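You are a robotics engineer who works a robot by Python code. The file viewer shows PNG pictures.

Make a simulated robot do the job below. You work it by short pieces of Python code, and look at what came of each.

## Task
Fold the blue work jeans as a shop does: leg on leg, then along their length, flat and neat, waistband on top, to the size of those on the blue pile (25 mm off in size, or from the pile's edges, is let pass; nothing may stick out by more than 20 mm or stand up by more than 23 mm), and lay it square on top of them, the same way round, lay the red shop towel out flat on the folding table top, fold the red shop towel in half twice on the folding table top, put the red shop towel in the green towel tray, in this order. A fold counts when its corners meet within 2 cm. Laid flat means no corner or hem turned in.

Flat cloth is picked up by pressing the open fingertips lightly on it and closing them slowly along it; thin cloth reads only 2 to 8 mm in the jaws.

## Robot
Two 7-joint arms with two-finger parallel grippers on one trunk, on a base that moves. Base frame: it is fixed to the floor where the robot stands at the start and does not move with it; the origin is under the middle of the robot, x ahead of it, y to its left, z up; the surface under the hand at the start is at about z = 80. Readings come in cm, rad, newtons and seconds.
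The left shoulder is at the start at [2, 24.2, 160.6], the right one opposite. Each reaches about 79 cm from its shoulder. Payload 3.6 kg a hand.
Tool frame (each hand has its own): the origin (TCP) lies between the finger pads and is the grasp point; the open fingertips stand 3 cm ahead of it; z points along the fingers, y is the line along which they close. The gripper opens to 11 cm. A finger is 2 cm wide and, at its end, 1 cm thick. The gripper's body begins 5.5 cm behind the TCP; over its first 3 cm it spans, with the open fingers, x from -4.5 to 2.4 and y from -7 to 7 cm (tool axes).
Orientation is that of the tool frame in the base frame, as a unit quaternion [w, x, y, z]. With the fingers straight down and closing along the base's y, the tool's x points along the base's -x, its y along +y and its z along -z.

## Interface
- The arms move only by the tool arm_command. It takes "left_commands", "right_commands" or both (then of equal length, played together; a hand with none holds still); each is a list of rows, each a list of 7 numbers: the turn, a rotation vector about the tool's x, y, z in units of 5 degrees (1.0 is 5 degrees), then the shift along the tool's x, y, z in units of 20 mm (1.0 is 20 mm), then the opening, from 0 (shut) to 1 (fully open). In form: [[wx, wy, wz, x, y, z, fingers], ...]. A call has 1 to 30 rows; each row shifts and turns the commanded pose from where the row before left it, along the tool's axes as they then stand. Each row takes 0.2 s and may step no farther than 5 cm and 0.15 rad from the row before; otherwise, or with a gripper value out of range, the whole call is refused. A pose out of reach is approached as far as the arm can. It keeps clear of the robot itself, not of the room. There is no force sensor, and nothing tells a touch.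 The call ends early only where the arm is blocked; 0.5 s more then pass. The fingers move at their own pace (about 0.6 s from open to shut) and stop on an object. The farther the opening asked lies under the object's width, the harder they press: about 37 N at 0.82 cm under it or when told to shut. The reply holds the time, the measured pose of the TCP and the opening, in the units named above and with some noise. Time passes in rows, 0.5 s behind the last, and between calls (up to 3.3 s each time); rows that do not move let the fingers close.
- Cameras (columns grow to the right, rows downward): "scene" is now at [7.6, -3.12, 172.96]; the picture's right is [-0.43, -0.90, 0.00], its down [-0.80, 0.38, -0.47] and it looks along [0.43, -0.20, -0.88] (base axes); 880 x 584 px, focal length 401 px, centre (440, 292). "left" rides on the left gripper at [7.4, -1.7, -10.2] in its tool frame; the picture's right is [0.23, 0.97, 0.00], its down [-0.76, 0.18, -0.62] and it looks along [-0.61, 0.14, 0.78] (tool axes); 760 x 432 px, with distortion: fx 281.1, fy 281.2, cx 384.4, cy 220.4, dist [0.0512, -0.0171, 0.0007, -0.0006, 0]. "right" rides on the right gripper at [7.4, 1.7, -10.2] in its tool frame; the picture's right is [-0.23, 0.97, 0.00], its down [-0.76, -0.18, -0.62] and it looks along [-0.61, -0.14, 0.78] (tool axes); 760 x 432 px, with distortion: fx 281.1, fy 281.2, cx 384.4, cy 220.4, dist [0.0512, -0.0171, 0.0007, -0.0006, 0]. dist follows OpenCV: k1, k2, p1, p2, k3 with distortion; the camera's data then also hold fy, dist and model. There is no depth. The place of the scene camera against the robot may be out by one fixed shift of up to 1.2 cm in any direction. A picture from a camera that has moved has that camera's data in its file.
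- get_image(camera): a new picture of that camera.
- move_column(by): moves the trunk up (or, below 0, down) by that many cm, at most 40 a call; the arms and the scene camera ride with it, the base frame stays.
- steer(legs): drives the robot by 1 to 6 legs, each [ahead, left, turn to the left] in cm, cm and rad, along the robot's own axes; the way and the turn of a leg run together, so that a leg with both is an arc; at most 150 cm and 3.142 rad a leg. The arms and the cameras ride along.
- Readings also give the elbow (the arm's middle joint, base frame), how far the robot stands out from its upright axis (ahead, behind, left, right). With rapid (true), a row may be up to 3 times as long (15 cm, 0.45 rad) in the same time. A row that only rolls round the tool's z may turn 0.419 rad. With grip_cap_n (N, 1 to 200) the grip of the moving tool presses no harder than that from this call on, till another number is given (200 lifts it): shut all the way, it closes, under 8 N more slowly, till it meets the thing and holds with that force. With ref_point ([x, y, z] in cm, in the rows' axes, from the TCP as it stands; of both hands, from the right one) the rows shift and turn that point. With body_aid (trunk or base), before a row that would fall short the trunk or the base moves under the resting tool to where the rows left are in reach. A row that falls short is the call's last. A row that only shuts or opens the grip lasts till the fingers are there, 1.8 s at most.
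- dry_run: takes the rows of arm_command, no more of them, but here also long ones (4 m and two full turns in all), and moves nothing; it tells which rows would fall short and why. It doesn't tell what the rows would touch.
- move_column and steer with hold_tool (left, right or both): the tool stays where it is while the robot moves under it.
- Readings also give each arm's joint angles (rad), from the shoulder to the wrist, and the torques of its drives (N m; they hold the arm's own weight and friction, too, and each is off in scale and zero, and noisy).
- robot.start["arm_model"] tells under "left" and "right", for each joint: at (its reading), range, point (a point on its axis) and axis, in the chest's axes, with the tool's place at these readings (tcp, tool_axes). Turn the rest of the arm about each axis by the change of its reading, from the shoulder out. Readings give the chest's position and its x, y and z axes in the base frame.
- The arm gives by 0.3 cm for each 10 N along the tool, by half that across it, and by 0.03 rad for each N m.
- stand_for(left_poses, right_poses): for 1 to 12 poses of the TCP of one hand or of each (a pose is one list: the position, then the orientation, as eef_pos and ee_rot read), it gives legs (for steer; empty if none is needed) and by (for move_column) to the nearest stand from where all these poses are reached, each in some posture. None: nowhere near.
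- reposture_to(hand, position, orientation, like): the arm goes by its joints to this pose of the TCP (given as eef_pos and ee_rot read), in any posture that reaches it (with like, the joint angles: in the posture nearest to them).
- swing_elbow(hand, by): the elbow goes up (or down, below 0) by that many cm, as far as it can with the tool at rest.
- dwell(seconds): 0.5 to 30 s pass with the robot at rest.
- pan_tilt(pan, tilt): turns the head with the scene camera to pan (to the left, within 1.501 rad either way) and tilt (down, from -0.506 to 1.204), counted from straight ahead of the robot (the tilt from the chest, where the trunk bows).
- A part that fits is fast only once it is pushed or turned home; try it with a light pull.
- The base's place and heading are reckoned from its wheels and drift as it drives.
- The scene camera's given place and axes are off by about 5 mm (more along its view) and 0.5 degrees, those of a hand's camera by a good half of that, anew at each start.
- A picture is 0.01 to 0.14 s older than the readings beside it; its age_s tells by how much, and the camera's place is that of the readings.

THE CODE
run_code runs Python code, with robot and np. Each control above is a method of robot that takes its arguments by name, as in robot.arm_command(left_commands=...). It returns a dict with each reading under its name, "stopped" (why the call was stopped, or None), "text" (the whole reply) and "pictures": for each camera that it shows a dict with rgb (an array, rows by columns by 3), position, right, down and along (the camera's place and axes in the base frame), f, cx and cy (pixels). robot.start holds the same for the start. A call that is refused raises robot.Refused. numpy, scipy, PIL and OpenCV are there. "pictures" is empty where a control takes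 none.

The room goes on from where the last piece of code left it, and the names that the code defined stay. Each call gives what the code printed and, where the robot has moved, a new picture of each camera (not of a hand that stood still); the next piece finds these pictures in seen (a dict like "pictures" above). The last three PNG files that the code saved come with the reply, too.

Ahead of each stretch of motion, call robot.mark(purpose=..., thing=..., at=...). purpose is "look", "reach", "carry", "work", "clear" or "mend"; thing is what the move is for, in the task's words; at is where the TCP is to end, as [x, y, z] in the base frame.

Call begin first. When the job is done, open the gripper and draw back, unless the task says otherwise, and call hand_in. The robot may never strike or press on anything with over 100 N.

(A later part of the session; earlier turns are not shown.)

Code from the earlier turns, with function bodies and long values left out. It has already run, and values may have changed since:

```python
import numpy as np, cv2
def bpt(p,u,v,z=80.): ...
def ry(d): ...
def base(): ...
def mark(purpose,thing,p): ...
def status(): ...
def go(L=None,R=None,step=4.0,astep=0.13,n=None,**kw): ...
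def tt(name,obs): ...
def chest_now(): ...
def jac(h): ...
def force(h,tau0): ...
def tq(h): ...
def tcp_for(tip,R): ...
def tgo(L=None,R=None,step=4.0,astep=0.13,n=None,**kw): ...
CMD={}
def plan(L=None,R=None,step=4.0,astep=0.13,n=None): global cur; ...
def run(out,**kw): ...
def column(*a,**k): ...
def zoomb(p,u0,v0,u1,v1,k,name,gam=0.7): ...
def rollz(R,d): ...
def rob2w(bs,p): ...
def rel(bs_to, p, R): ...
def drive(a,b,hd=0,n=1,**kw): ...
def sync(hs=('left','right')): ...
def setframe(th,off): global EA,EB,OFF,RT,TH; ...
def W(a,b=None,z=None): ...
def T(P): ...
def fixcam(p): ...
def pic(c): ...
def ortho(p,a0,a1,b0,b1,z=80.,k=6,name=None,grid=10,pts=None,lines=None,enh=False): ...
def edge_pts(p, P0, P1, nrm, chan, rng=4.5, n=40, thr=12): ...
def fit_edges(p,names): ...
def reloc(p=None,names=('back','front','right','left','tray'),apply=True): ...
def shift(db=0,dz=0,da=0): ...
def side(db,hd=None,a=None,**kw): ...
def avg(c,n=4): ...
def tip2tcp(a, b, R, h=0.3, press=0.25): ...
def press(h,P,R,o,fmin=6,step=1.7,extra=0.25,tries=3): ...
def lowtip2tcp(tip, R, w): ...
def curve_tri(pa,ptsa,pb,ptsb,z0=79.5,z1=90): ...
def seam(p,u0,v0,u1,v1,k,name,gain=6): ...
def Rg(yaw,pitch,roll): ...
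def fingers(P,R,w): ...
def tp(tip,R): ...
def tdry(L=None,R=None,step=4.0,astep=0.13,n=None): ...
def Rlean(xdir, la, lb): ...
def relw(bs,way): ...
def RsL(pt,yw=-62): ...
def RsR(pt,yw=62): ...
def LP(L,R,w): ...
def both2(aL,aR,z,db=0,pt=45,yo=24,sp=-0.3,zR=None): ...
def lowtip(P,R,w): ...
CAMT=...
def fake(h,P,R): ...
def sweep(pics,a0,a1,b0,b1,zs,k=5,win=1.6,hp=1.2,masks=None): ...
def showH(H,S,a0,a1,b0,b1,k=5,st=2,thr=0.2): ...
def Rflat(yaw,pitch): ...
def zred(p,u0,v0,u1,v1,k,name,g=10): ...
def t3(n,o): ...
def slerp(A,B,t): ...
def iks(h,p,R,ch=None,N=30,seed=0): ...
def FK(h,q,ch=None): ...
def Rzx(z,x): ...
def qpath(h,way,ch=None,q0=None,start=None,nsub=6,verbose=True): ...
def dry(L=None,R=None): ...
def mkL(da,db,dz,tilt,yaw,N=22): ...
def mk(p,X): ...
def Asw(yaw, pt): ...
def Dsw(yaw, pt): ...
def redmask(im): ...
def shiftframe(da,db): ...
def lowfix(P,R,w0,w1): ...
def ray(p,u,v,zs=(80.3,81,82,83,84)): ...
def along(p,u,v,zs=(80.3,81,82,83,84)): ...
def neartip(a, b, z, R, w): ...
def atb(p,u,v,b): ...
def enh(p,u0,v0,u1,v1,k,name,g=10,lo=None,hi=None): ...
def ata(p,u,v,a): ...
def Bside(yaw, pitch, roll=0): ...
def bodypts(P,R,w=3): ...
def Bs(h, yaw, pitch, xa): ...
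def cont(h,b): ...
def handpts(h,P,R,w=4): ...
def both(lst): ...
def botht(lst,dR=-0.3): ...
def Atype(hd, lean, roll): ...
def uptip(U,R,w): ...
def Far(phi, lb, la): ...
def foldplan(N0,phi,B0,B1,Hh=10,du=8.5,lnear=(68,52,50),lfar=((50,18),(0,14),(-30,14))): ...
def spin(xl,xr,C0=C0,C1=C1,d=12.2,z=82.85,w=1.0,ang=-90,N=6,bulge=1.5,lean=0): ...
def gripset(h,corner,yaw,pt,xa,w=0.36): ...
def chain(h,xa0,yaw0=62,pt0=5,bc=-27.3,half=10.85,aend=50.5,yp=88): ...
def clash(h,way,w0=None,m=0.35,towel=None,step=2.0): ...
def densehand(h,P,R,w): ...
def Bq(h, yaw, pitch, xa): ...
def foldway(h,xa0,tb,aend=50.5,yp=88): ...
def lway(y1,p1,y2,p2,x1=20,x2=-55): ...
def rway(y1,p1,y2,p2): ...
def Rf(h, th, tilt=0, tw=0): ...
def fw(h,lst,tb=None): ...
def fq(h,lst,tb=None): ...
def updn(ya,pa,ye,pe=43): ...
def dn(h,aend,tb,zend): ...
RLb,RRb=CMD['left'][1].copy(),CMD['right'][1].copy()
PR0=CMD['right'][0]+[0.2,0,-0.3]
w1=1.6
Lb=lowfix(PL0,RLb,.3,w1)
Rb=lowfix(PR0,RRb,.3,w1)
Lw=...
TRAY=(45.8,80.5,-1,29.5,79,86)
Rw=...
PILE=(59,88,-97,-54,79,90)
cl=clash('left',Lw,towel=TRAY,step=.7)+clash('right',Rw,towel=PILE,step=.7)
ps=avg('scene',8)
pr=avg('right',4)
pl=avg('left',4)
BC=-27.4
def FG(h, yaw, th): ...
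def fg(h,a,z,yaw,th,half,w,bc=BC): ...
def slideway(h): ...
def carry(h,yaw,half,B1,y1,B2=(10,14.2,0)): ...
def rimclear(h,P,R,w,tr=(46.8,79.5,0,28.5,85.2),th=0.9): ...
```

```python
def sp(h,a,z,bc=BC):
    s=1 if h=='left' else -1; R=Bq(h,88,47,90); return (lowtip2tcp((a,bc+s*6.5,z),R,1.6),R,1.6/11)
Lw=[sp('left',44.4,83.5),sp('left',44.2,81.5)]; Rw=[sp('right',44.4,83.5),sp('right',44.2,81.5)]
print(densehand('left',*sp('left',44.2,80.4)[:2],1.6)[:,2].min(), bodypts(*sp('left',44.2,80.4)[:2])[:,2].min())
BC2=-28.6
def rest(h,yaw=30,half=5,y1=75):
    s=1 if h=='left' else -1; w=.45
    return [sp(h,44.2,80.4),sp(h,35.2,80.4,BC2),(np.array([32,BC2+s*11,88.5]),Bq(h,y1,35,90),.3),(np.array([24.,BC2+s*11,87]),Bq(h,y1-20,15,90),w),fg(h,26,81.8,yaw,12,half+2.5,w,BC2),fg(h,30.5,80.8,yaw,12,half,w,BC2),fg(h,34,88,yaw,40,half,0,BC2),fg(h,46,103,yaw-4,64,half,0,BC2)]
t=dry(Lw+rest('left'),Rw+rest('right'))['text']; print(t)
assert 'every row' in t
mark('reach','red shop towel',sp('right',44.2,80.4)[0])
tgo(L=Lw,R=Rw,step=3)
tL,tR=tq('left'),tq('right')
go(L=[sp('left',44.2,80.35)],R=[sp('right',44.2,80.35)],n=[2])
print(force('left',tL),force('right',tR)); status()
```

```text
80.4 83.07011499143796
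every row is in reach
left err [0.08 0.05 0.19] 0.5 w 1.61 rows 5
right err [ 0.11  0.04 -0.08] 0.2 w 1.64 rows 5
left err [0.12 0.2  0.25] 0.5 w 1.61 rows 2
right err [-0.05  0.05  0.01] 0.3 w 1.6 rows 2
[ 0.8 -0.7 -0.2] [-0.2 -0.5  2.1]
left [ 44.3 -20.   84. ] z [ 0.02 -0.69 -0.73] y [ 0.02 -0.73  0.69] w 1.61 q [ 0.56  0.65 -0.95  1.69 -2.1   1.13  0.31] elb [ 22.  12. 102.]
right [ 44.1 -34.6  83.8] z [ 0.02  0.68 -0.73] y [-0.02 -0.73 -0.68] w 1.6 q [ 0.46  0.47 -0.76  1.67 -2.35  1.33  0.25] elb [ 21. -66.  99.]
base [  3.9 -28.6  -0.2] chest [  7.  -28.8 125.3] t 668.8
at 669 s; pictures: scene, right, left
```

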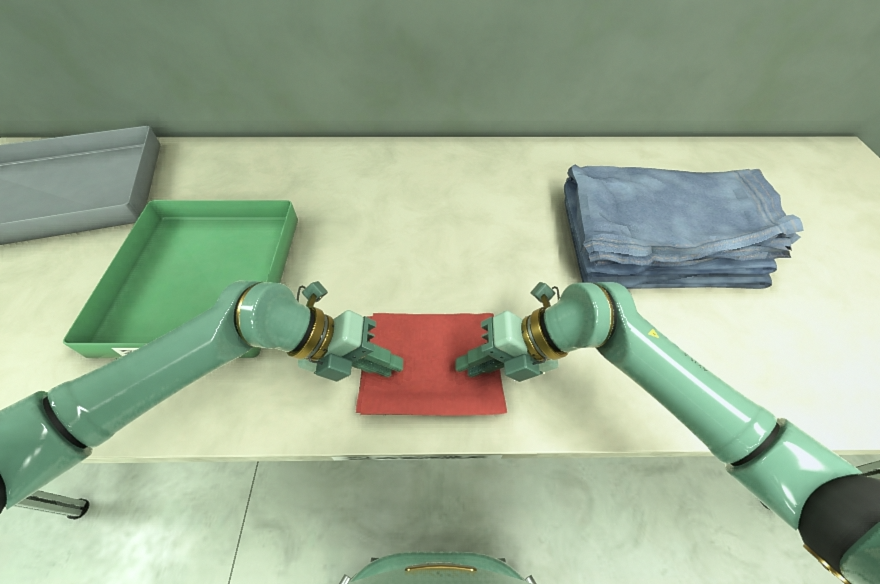

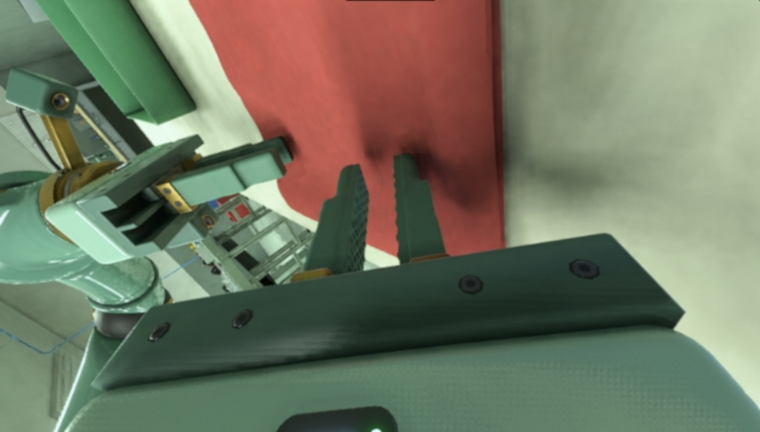

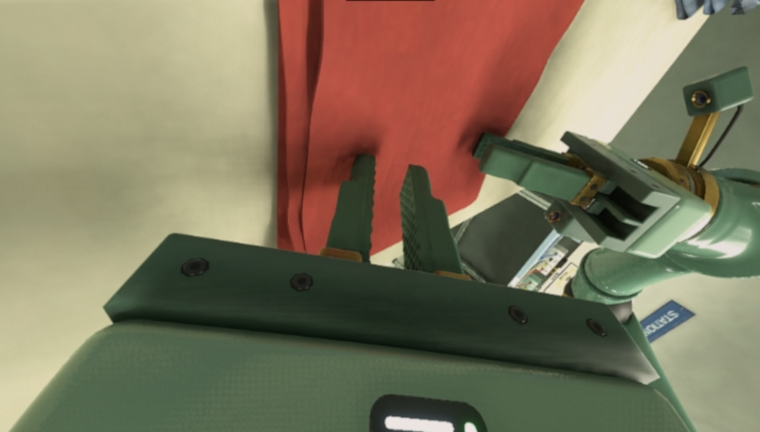

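```python
zl,zr=79.9,80.05
for i in range(2):
    go(L=[sp('left',44.2,zl)],R=[sp('right',44.2,zr)],n=[1])
    fl,fr=force('left',tL),force('right',tR); print(fl,fr)
    if fl[2]>4 and fr[2]>4: break
    if fl[2]<=4: zl-=.2
    if fr[2]<=4: zr-=.2
print(zl,zr)
if fl[2]>4 and fr[2]>4:
    mark('carry','red shop towel',sp('right',35.2,zr,BC2)[0])
    tgo(L=[sp('left',35.2,zl,BC2)],R=[sp('right',35.2,zr,BC2)],n=[7])
    print(force('left',tL),force('right',tR))
status()
ps=avg('scene',5); ortho(ps,22,56,-47,-9,z=80.8,k=22,name='/tmp/c.png',grid=5,enh=True);
```

```text
left err [-0.07  0.17  0.51] 0.6 w 1.58 rows 1
right err [0.03 0.02 0.37] 0.5 w 1.57 rows 1
[ 3.4 -0.8  7.2] [ 0.1 -1.8  7.7]
79.9 80.05
left err [0.03 0.09 0.4 ] 0.2 w 1.57 rows 7
right err [0.11 0.13 0.21] 0.4 w 1.57 rows 7
[ 7.6 -2.5  5.6] [5.6 2.8 5.6]
left [ 35.2 -21.3  83.7] z [ 0.02 -0.68 -0.73] y [ 0.02 -0.73  0.69] w 1.57 q [ 0.37  0.74 -0.97  1.98 -2.31  1.04  0.56] elb [ 17.  14. 102.]
right [ 35.3 -35.7  83.7] z [ 0.03  0.68 -0.73] y [-0.02 -0.73 -0.68] w 1.57 q [ 0.22  0.61 -0.76  1.97 -2.44  1.25  0.39] elb [ 15. -69.  99.]
base [  3.9 -28.6  -0.2] chest [  7.  -28.9 125.2] t 671.2
at 671 s; pictures: scene, right, left, c.png
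```

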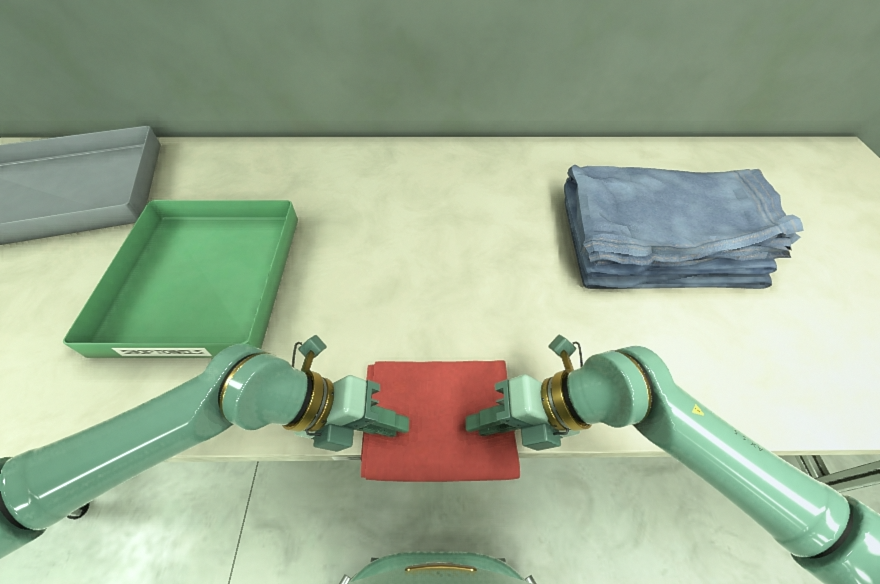

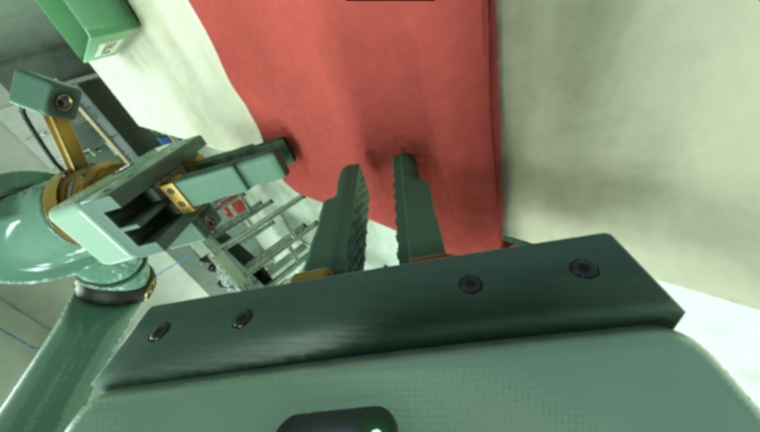

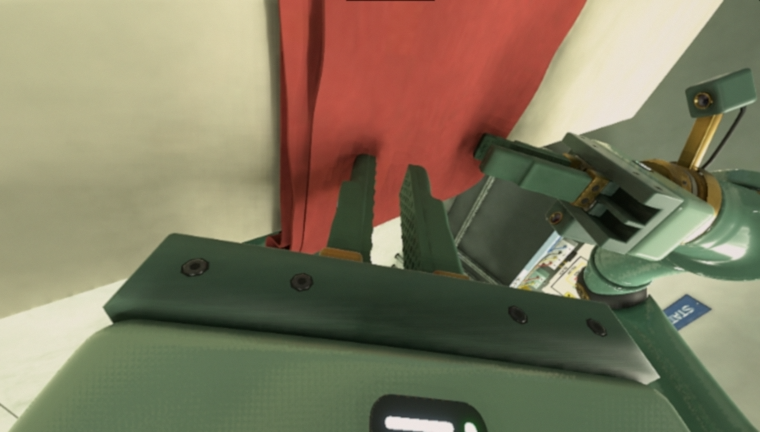

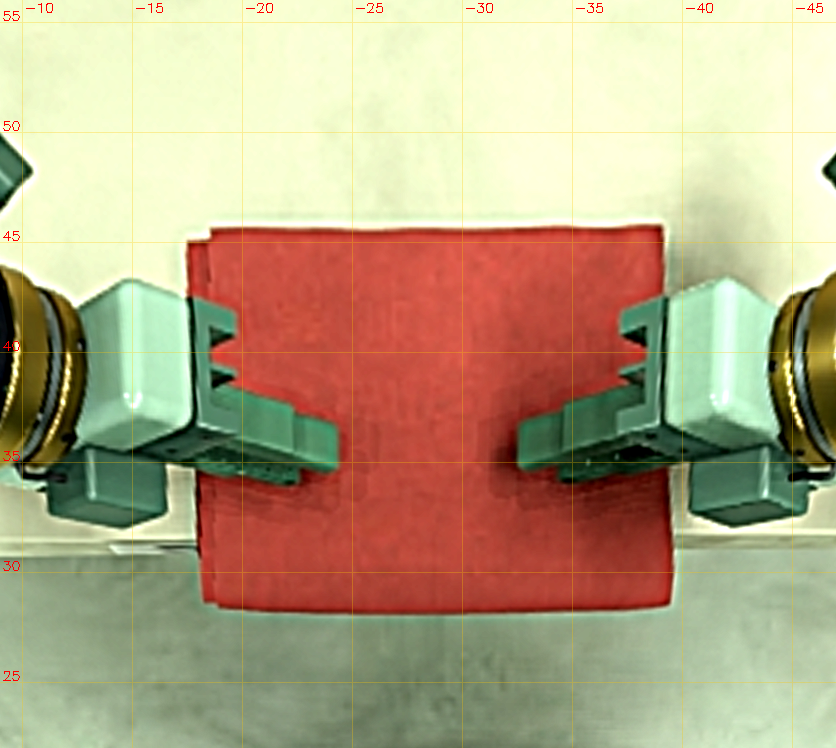

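```python
BC2=-28.75; YAW=30; HALF=5.0; wo=0.5
def pre(h,y1=78,y2=55):
    s=1 if h=='left' else -1
    return [(CMD[h][0]+[-.3,s*.6,2.5],CMD[h][1],.2),(np.array([30.5,BC2+s*11,88.5]),Bq(h,y1,33,90),.35),(np.array([24.5,BC2+s*11,86]),Bq(h,y2,16,90),wo),fg(h,26.3,80.4,YAW,10,HALF+2.4,wo,BC2)]
def after(h): return [fg(h,30.5,80.5,YAW,10,HALF,wo,BC2),fg(h,34,88,YAW,40,HALF,0,BC2),fg(h,46,103,YAW-4,64,HALF,0,BC2)]
PK=(27.6,46,-40,-17.5,78,82.3)
for y1,y2 in ((78,55),(70,50),(85,60)):
    print(y1,y2,tdry(L=pre('left',y1,y2),R=pre('right',y1,y2))[:200],'|',dry(pre('left',y1,y2)+after('left'),pre('right',y1,y2)+after('right'))['text'][:200])
Lw,Rw=pre('left'),pre('right')
cl=[c for c in clash('left',Lw,m=.6,towel=PK,step=1)+clash('right',Rw,m=.6,towel=PK,step=1) if c[1][2]>85.6 or c[1][0]<34]; print(cl)
print(clash('left',Lw+after('left'),m=.35,step=1)[-3:])
```

```text
78 55 OK | every row is in reach
70 50 OK | every row is in reach
85 60 OK | every row is in reach
[('towel', [34.9, -20.8, 85.8], [33.9, -21.3, 82.2])]
[('table', [29.2, -22.2, 83.6], [31.3, -22.9, 80.3])]
at 672 s; pictures: scene
```

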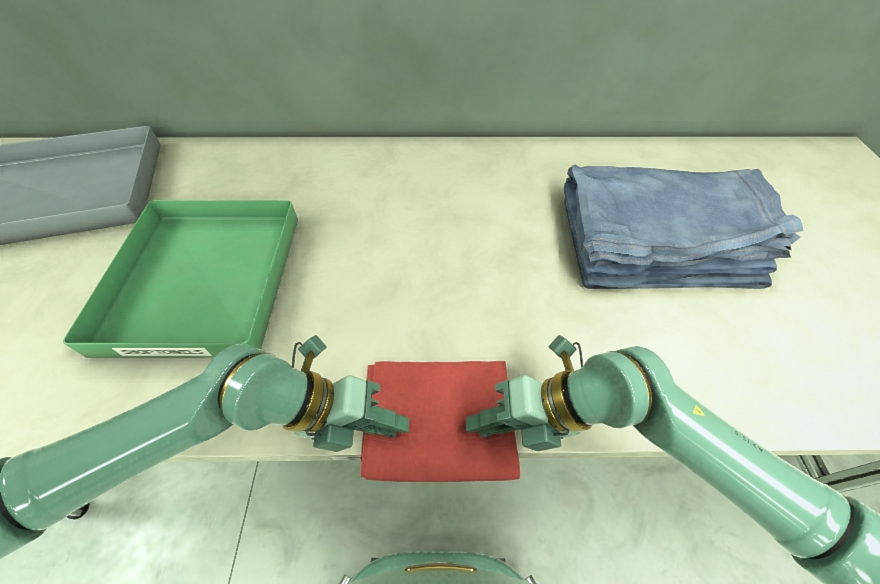

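```python
mark('reach','red shop towel',after('right')[0][0])
tgo(L=Lw,R=Rw); status()
ps=avg('scene',5); pl=avg('left',4); pr=avg('right',4)
zred(pl,280,20,500,280,4,'/tmp/a.png',g=20); zred(pr,270,20,490,280,4,'/tmp/b.png',g=20)
ortho(ps,22,52,-44,-13,z=80.8,k=26,name='/tmp/c.png',grid=5,enh=True);
```

```text
left err [-0.07  0.03  0.05] 0.3 w 5.51 rows 12
right err [-0.1   0.07 -0.01] 0.3 w 5.52 rows 12
left [ 23.7 -19.8  80.9] z [ 0.85 -0.5  -0.15] y [0.17 0.   0.99] w 5.51 q [-0.35  0.63 -1.03  1.8  -1.85 -0.84  0.93] elb [ -1.  12. 100.]
right [ 23.6 -37.6  80.8] z [ 0.85  0.5  -0.15] y [-0.17  0.   -0.99] w 5.52 q [-0.8  -0.08 -0.12  1.8  -1.11  0.73 -1.1 ] elb [-14. -50. 103.]
base [  3.9 -28.6  -0.2] chest [  7.  -28.9 125.4] t 674.9
at 675 s; pictures: scene, right, left, a.png, b.png, c.png
```

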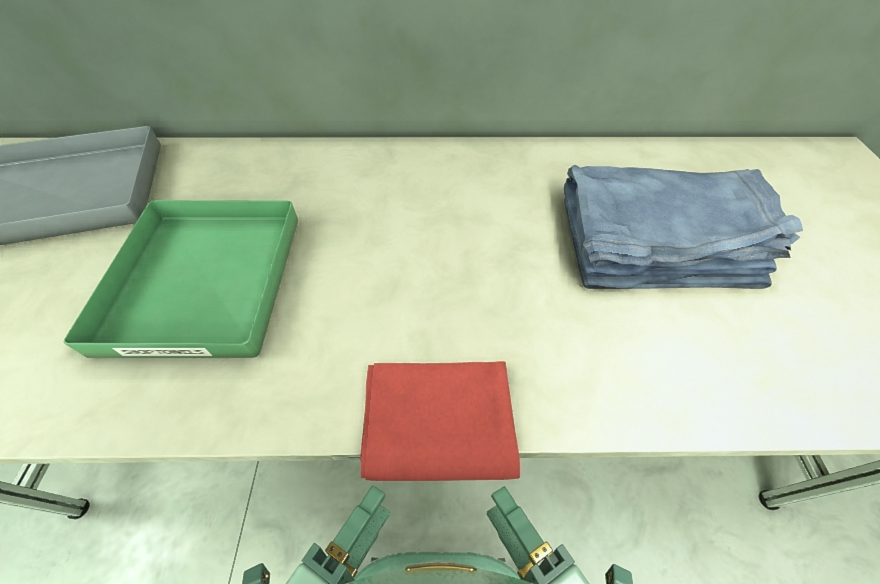

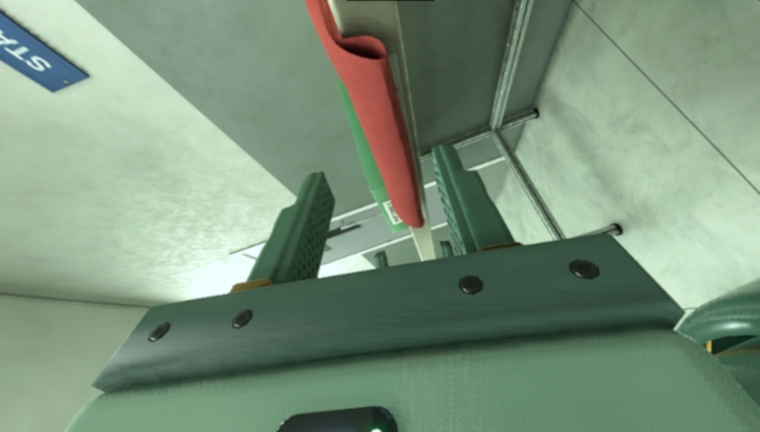

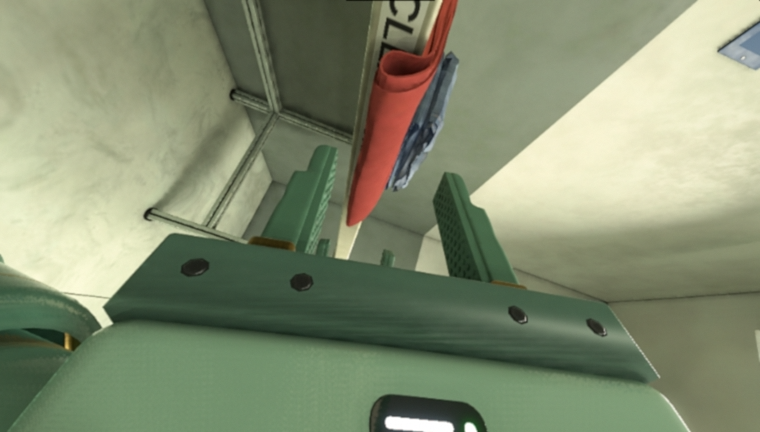

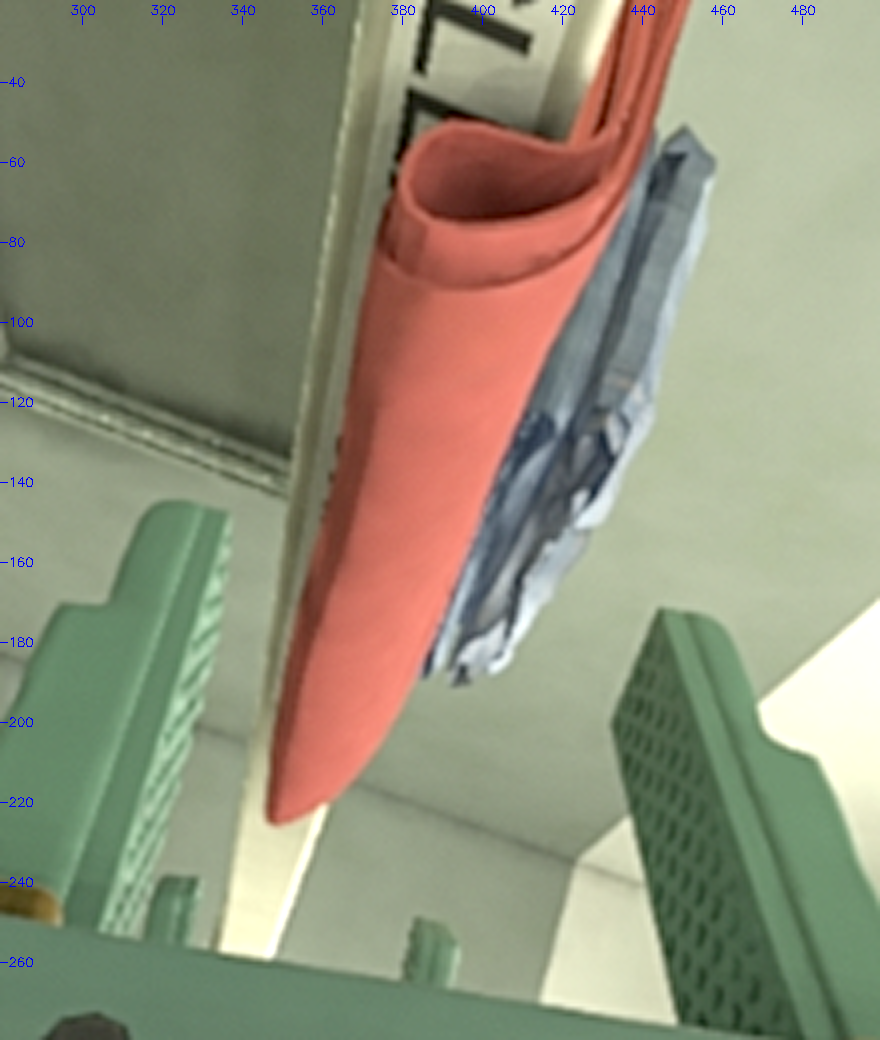

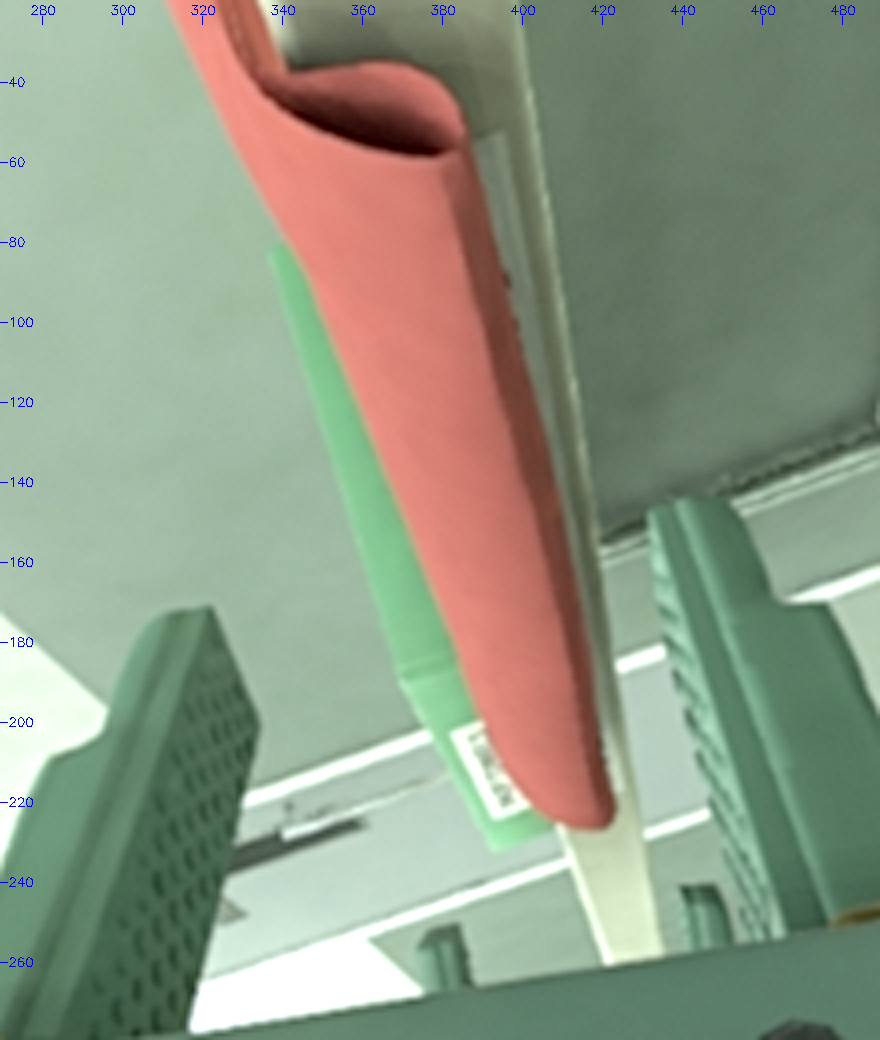

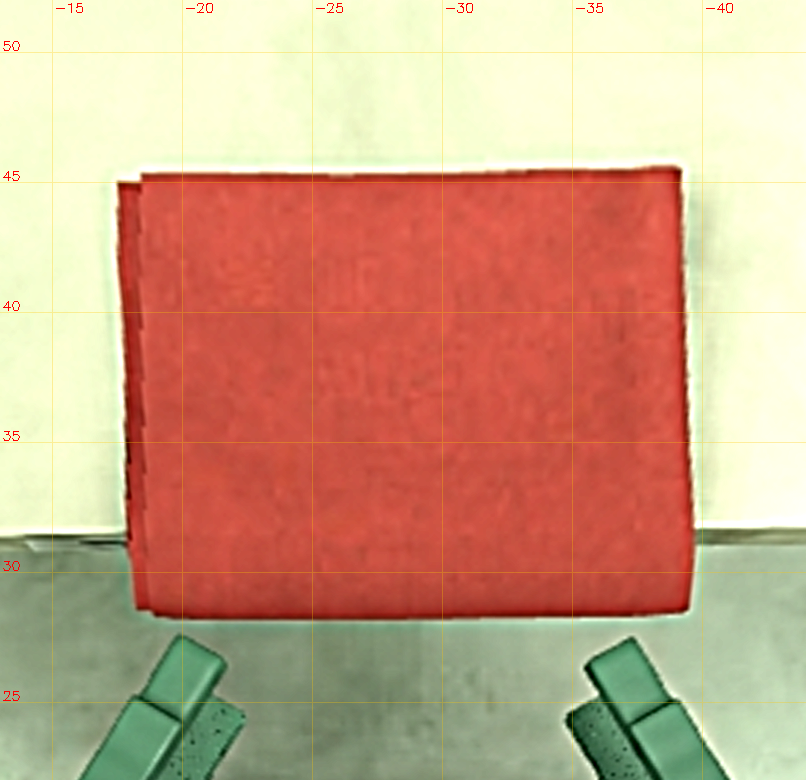

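```python
for u,v in ((379,68),(392,50),(394,75),(418,53),(435,55),(385,55)): print('L',(u,v),atb(pl,u,v,-18.1))
for u,v in ((386,52),(365,35),(378,58),(341,37),(380,40)): print('R',(u,v),atb(pr,u,v,-39.6))
print('table L',ata(pl,414,52,31.6),ata(pl,367,52,31.6),' R',ata(pr,340,30,31.6),ata(pr,399,30,31.6))
B2=(10,14.25,0)
def cont(h):
    w=[fg(h,30.3,79.9,YAW,10,HALF,wo,BC2),fg(h,30.0,81.2,YAW,10,HALF,0,BC2),fg(h,33,87,YAW,35,HALF,0,BC2),fg(h,40,95,YAW-2,55,HALF,0,BC2),fg(h,48,103.5,YAW-4,68,HALF,0,BC2)]
    return w
def tray(h): return [fg(h,75,101,YAW-4,70,HALF,0,B2[1]),fg(h,74,96,YAW-4,70,HALF,0,B2[1]),fg(h,69,92,YAW-4,68,HALF,0,B2[1]),fg(h,60,82.3,YAW-6,64,HALF,0,B2[1])]
print(tdry(L=cont('left'),R=cont('right')))
print(dry(cont('left')+relw(B2,tray('left')),cont('right')+relw(B2,tray('right')))['text'])
qpath('right',cont('right')+relw(B2,tray('right'))); qpath('left',cont('left')+relw(B2,tray('left')));
```

```text
L (379, 68) [ 29.9 -18.1  78.5]
L (392, 50) [ 31.4 -18.1  78.7]
L (394, 75) [ 29.9 -18.1  79.2]
L (418, 53) [ 31.9 -18.1  80. ]
L (435, 55) [ 32.2 -18.1  80.8]
L (385, 55) [ 30.9 -18.1  78.5]
R (386, 52) [ 30.4 -39.6  78.3]
R (365, 35) [ 32.1 -39.6  78.9]
R (378, 58) [ 30.3 -39.6  78.7]
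R (341, 37) [ 32.6 -39.6  80. ]
R (380, 40) [ 31.3 -39.6  78.3]
table L [ 31.6 -17.9  79.8] [ 31.6 -18.9  77.5]  R [ 31.6 -40.6  80. ] [ 31.6 -39.5  77.3]
OK
every row is in reach
[ 28. -35.  80.] 0.0 [-0.68 -0.1  -0.17  1.75 -1.14  0.62 -1.02]
[ 27. -35.  82.] 0.0 [-0.71 -0.09 -0.19  1.81 -1.15  0.58 -0.98]
[ 31. -35.  88.] 0.0 [-0.32  0.54 -0.77  2.31 -0.17 -0.75 -0.54]
[ 38. -35.  97.] 0.0 [ 0.16  0.38 -0.64  2.44  0.85 -1.76 -0.29]
[ 47. -35. 106.] 0.0 [ 0.73  0.32 -0.6   2.16  1.6  -2.24  0.19]
[ 68. -35. 104.] 0.0 [ 1.09  0.06 -0.47  1.08  1.3  -1.79 -0.62]
[ 67. -35.  99.] 0.0 [ 1.    0.07 -0.5   1.1   1.24 -1.68 -0.69]
[ 62. -35.  95.] 0.0 [ 0.78  0.14 -0.53  1.39  1.17 -1.65 -0.63]
[ 53. -35.  85.] 0.0 [ 0.43  0.23 -0.61  1.65  0.88 -1.4  -0.65]
[ 28. -22.  80.] 0.0 [-0.26  0.54 -1.    1.76 -1.82 -0.73  0.85]
[ 27. -22.  82.] 0.0 [-0.29  0.56 -0.99  1.82 -1.79 -0.71  0.79]
[ 31. -22.  88.] 0.0 [-0.1   0.7  -1.03  2.31 -0.32 -0.89 -0.14]
[ 38. -22.  97.] 0.0 [ 0.37  0.6  -0.87  2.45  0.83 -1.62 -0.06]
[ 47. -22. 106.] 0.0 [ 0.89  0.51 -0.79  2.17  1.57 -1.96  0.18]
[ 68. -23. 104.] 0.0 [ 1.16  0.16 -0.69  1.09  1.44 -1.67 -0.6 ]
[ 67. -23.  99.] 0.0 [ 1.06  0.17 -0.7   1.11  1.37 -1.56 -0.66]
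[ 62. -23.  95.] 0.0 [ 0.87  0.27 -0.73  1.39  1.28 -1.51 -0.57]
[ 53. -23.  85.] 0.0 [ 0.53  0.36 -0.79  1.65  0.93 -1.3  -0.54]
at 675 s; pictures: scene
```

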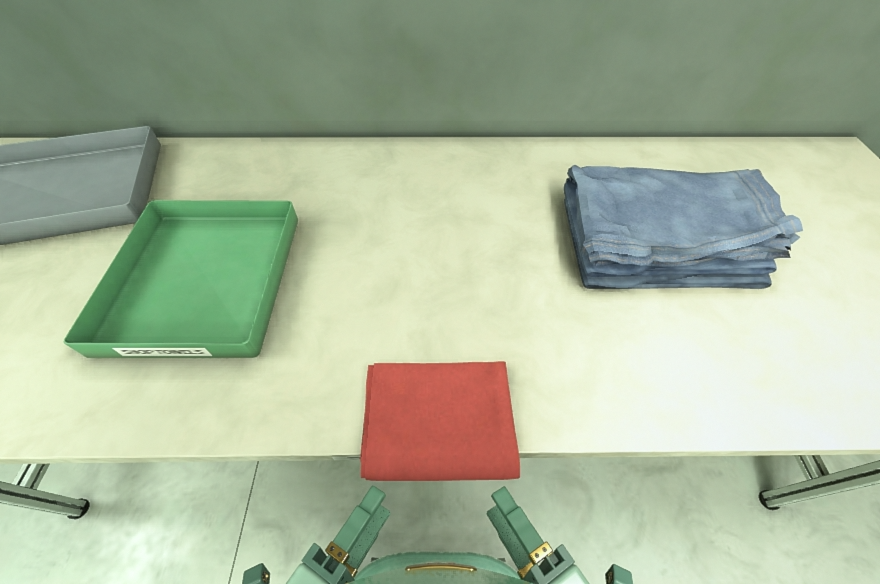

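```python
def gw(h): return [fg(h,27.3,79.75,YAW,10,HALF+1.9,wo,BC2),fg(h,30.9,79.7,YAW,10,HALF,wo,BC2),fg(h,30.85,79.75,YAW,10,HALF,wo,BC2),fg(h,30.2,80.6,YAW,10,HALF,0.12,BC2),fg(h,30.2,80.6,YAW,10,HALF,0,BC2)]
Lw,Rw=gw('left'),gw('right')
cl=clash('left',Lw,m=.35,step=.3)+clash('right',Rw,m=.35,step=.3); print(cl); assert not cl
mark('reach','red shop towel',Rw[-1][0])
tgo(L=Lw,R=Rw,n=[1,3,1,4,2]); status()
ps=avg('scene',5); pl=avg('left',4); pr=avg('right',4)
zred(pl,280,0,500,260,4,'/tmp/a.png',g=20); zred(pr,270,0,490,260,4,'/tmp/b.png',g=20)
ortho(ps,22,52,-44,-13,z=80.8,k=26,name='/tmp/c.png',grid=5,enh=True);
```

```text
[]
left err [-0.18  0.03 -0.01] 0.1 w 0.71 rows 11
right err [-0.1  -0.11 -0.05] 0.2 w 0.7 rows 11
left [ 27.5 -22.2  81. ] z [ 0.85 -0.5  -0.15] y [0.17 0.   0.98] w 0.71 q [-0.28  0.55 -1.    1.79 -1.79 -0.73  0.81] elb [ 1. 10. 99.]
right [ 27.5 -35.4  81. ] z [ 0.85  0.5  -0.15] y [-0.18 -0.   -0.98] w 0.7 q [-0.7  -0.09 -0.18  1.79 -1.15  0.59 -0.99] elb [-11. -49. 101.]
base [  3.9 -28.6  -0.2] chest [  6.9 -28.9 125.4] t 682.2
at 682 s; pictures: scene, right, left, a.png, b.png, c.png
```

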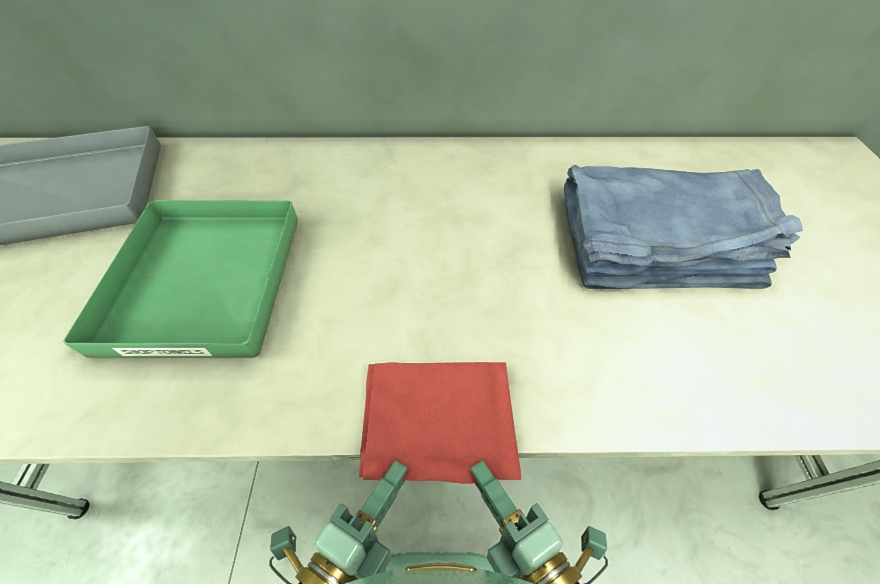

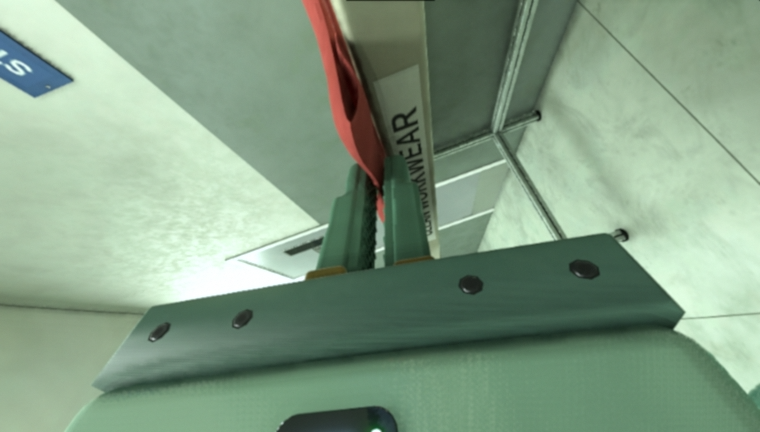

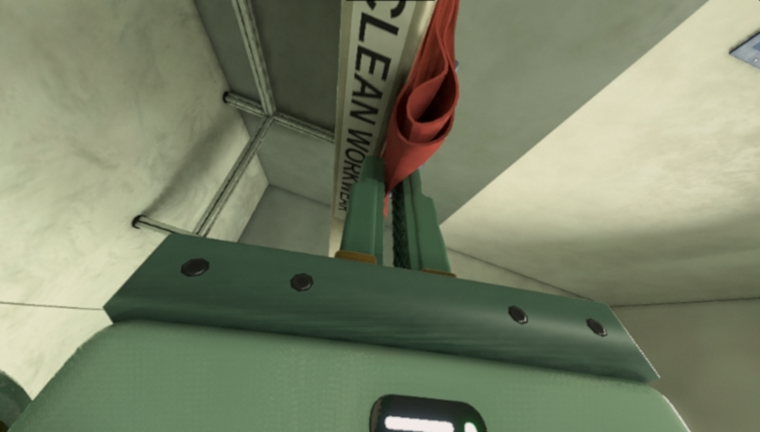

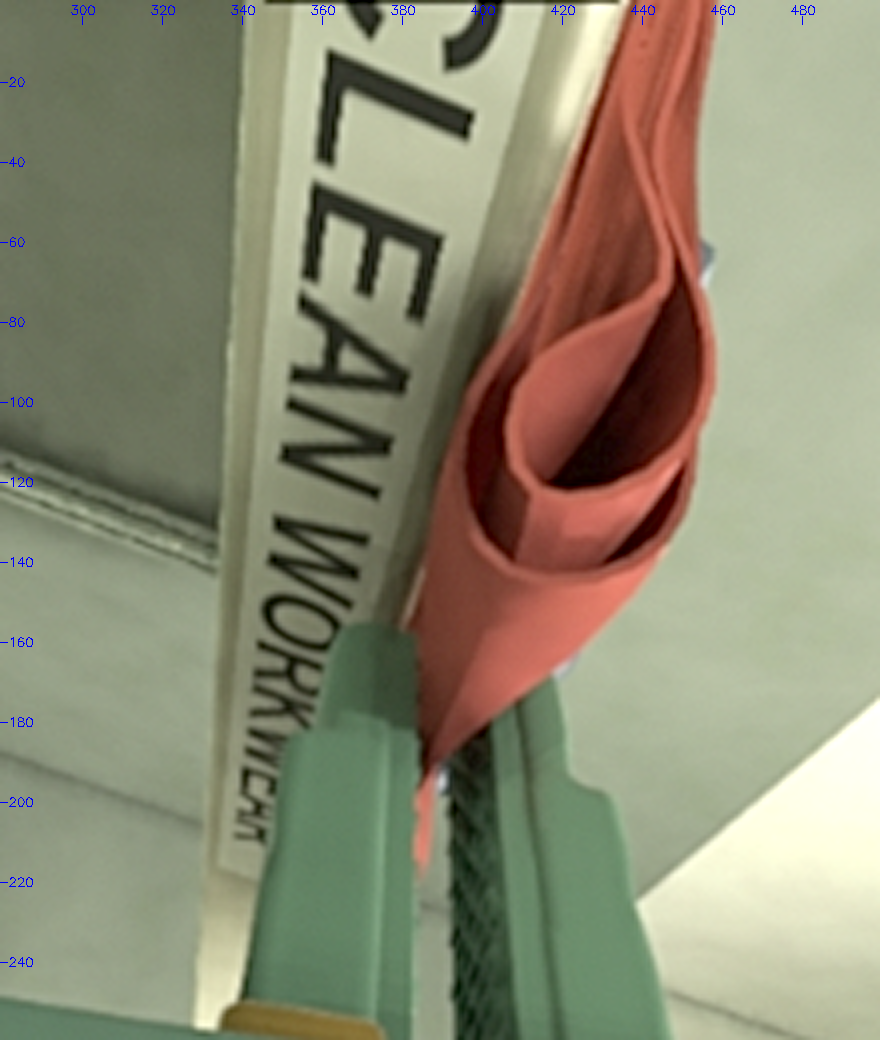

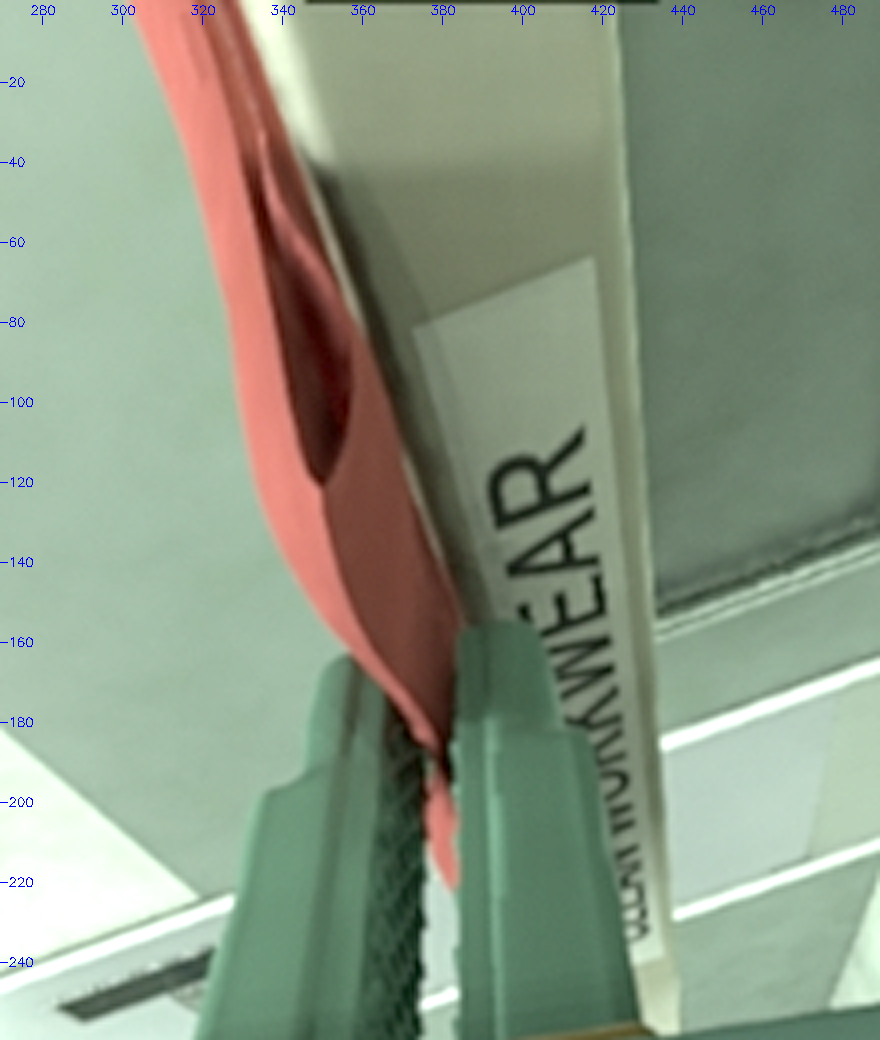

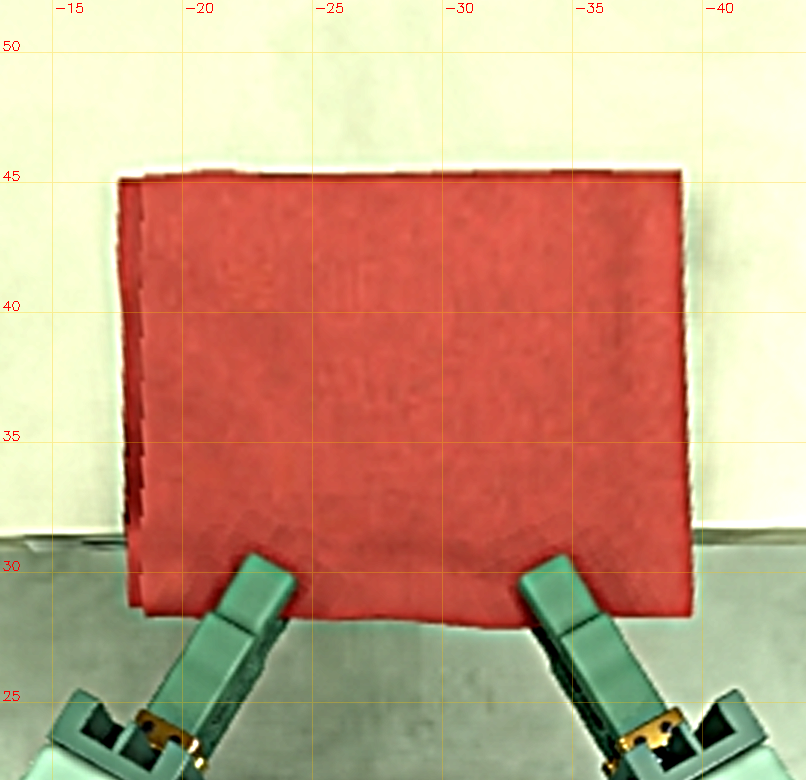

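```python
def lf(h): return [fg(h,30.6,83.5,YAW,22,HALF,0,BC2),fg(h,35,89,YAW,42,HALF,0,BC2),fg(h,42,96,YAW-1,60,HALF,0,BC2),fg(h,51,102.5,YAW-2,68,HALF,0,BC2),fg(h,65,104,YAW-3,70,HALF,0,BC2)]
Lw,Rw=lf('left'),lf('right')
cl=clash('left',Lw,m=.3,step=.5)+clash('right',Rw,m=.3,step=.5); print(cl); assert not cl
print(tdry(L=Lw,R=Rw,n=[2,3,4,4,5]))
mark('carry','red shop towel',(58.5,14.25-6.4,84.8))
tgo(L=Lw,R=Rw,n=[2,3,4,4,5]); status()
pl=avg('left',2); pr=avg('right',2); ps=avg('scene',2)
```

```text
[]
OK
left err [-0.05 -0.1   0.14] 0.5 w 0.64 rows 18
right err [ 0.1  -0.01 -0.21] 0.3 w 0.6 rows 18
left [ 64.  -22.5 106.6] z [ 0.3  -0.46 -0.84] y [ 0.94 -0.    0.34] w 0.64 q [ 1.09  0.23 -0.64  1.38  1.52 -1.84 -0.38] elb [ 36.   0. 110.]
right [ 64.2 -35.1 106.3] z [ 0.31  0.46 -0.84] y [-0.94 -0.   -0.35] w 0.6 q [ 1.07  0.18 -0.58  1.36  1.48 -1.89 -0.4 ] elb [ 36. -57. 109.]
base [  3.9 -28.6  -0.2] chest [  7.2 -29.  125.3] t 686.4
at 687 s; pictures: scene, right, left
```

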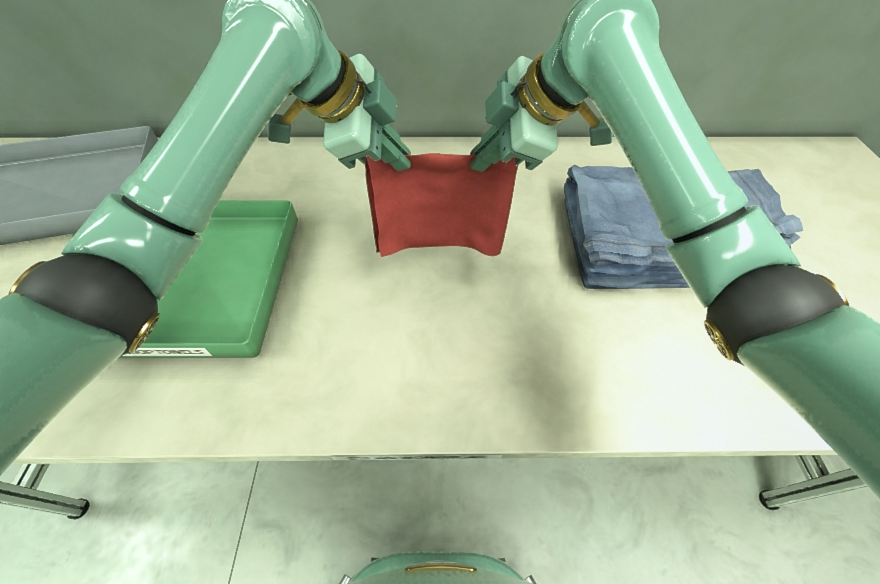

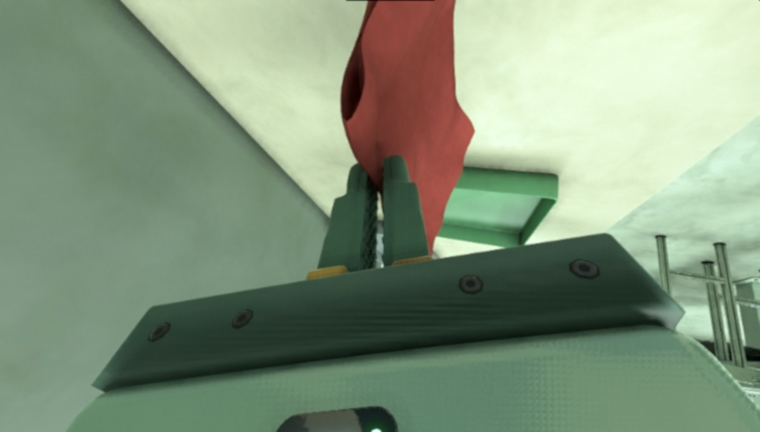

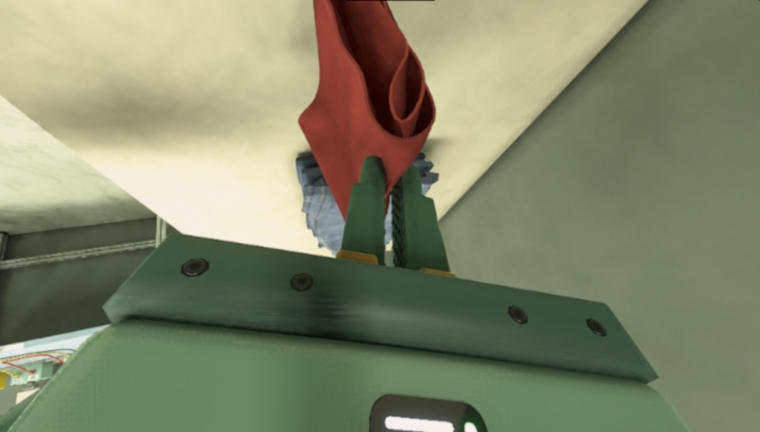

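```python
drive(10,14.35,0); reloc(names=('back','front')); status()
ps=avg('scene',6); pl=avg('left',3); pr=avg('right',3)
ortho(ps,40,90,-8,38,z=85,k=16,name='/tmp/a.png',grid=5); zred(ps,330,130,550,380,4,'/tmp/b.png',g=20)
```

```text
base [ 9.5 14.1  0.6] None
fit [-0.25  0.76  0.  ]  back:11/12 med -0.05 front:17/18 med -0.09
base now [10.3 14.1  0.3]
left [ 70.6  20.6 106.5] z [ 0.31 -0.46 -0.84] y [0.94 0.   0.34] w 0.64 q [ 1.09  0.23 -0.64  1.38  1.52 -1.84 -0.38] elb [ 43.  43. 111.]
right [ 70.7   8.1 106.2] z [ 0.3   0.45 -0.84] y [-0.94 -0.01 -0.34] w 0.6 q [ 1.07  0.18 -0.58  1.36  1.48 -1.89 -0.39] elb [ 43. -14. 110.]
base [10.3 14.1  0.3] chest [ 13.7  14.  125.4] t 692.9
at 693 s; pictures: scene, right, left, a.png, b.png
```

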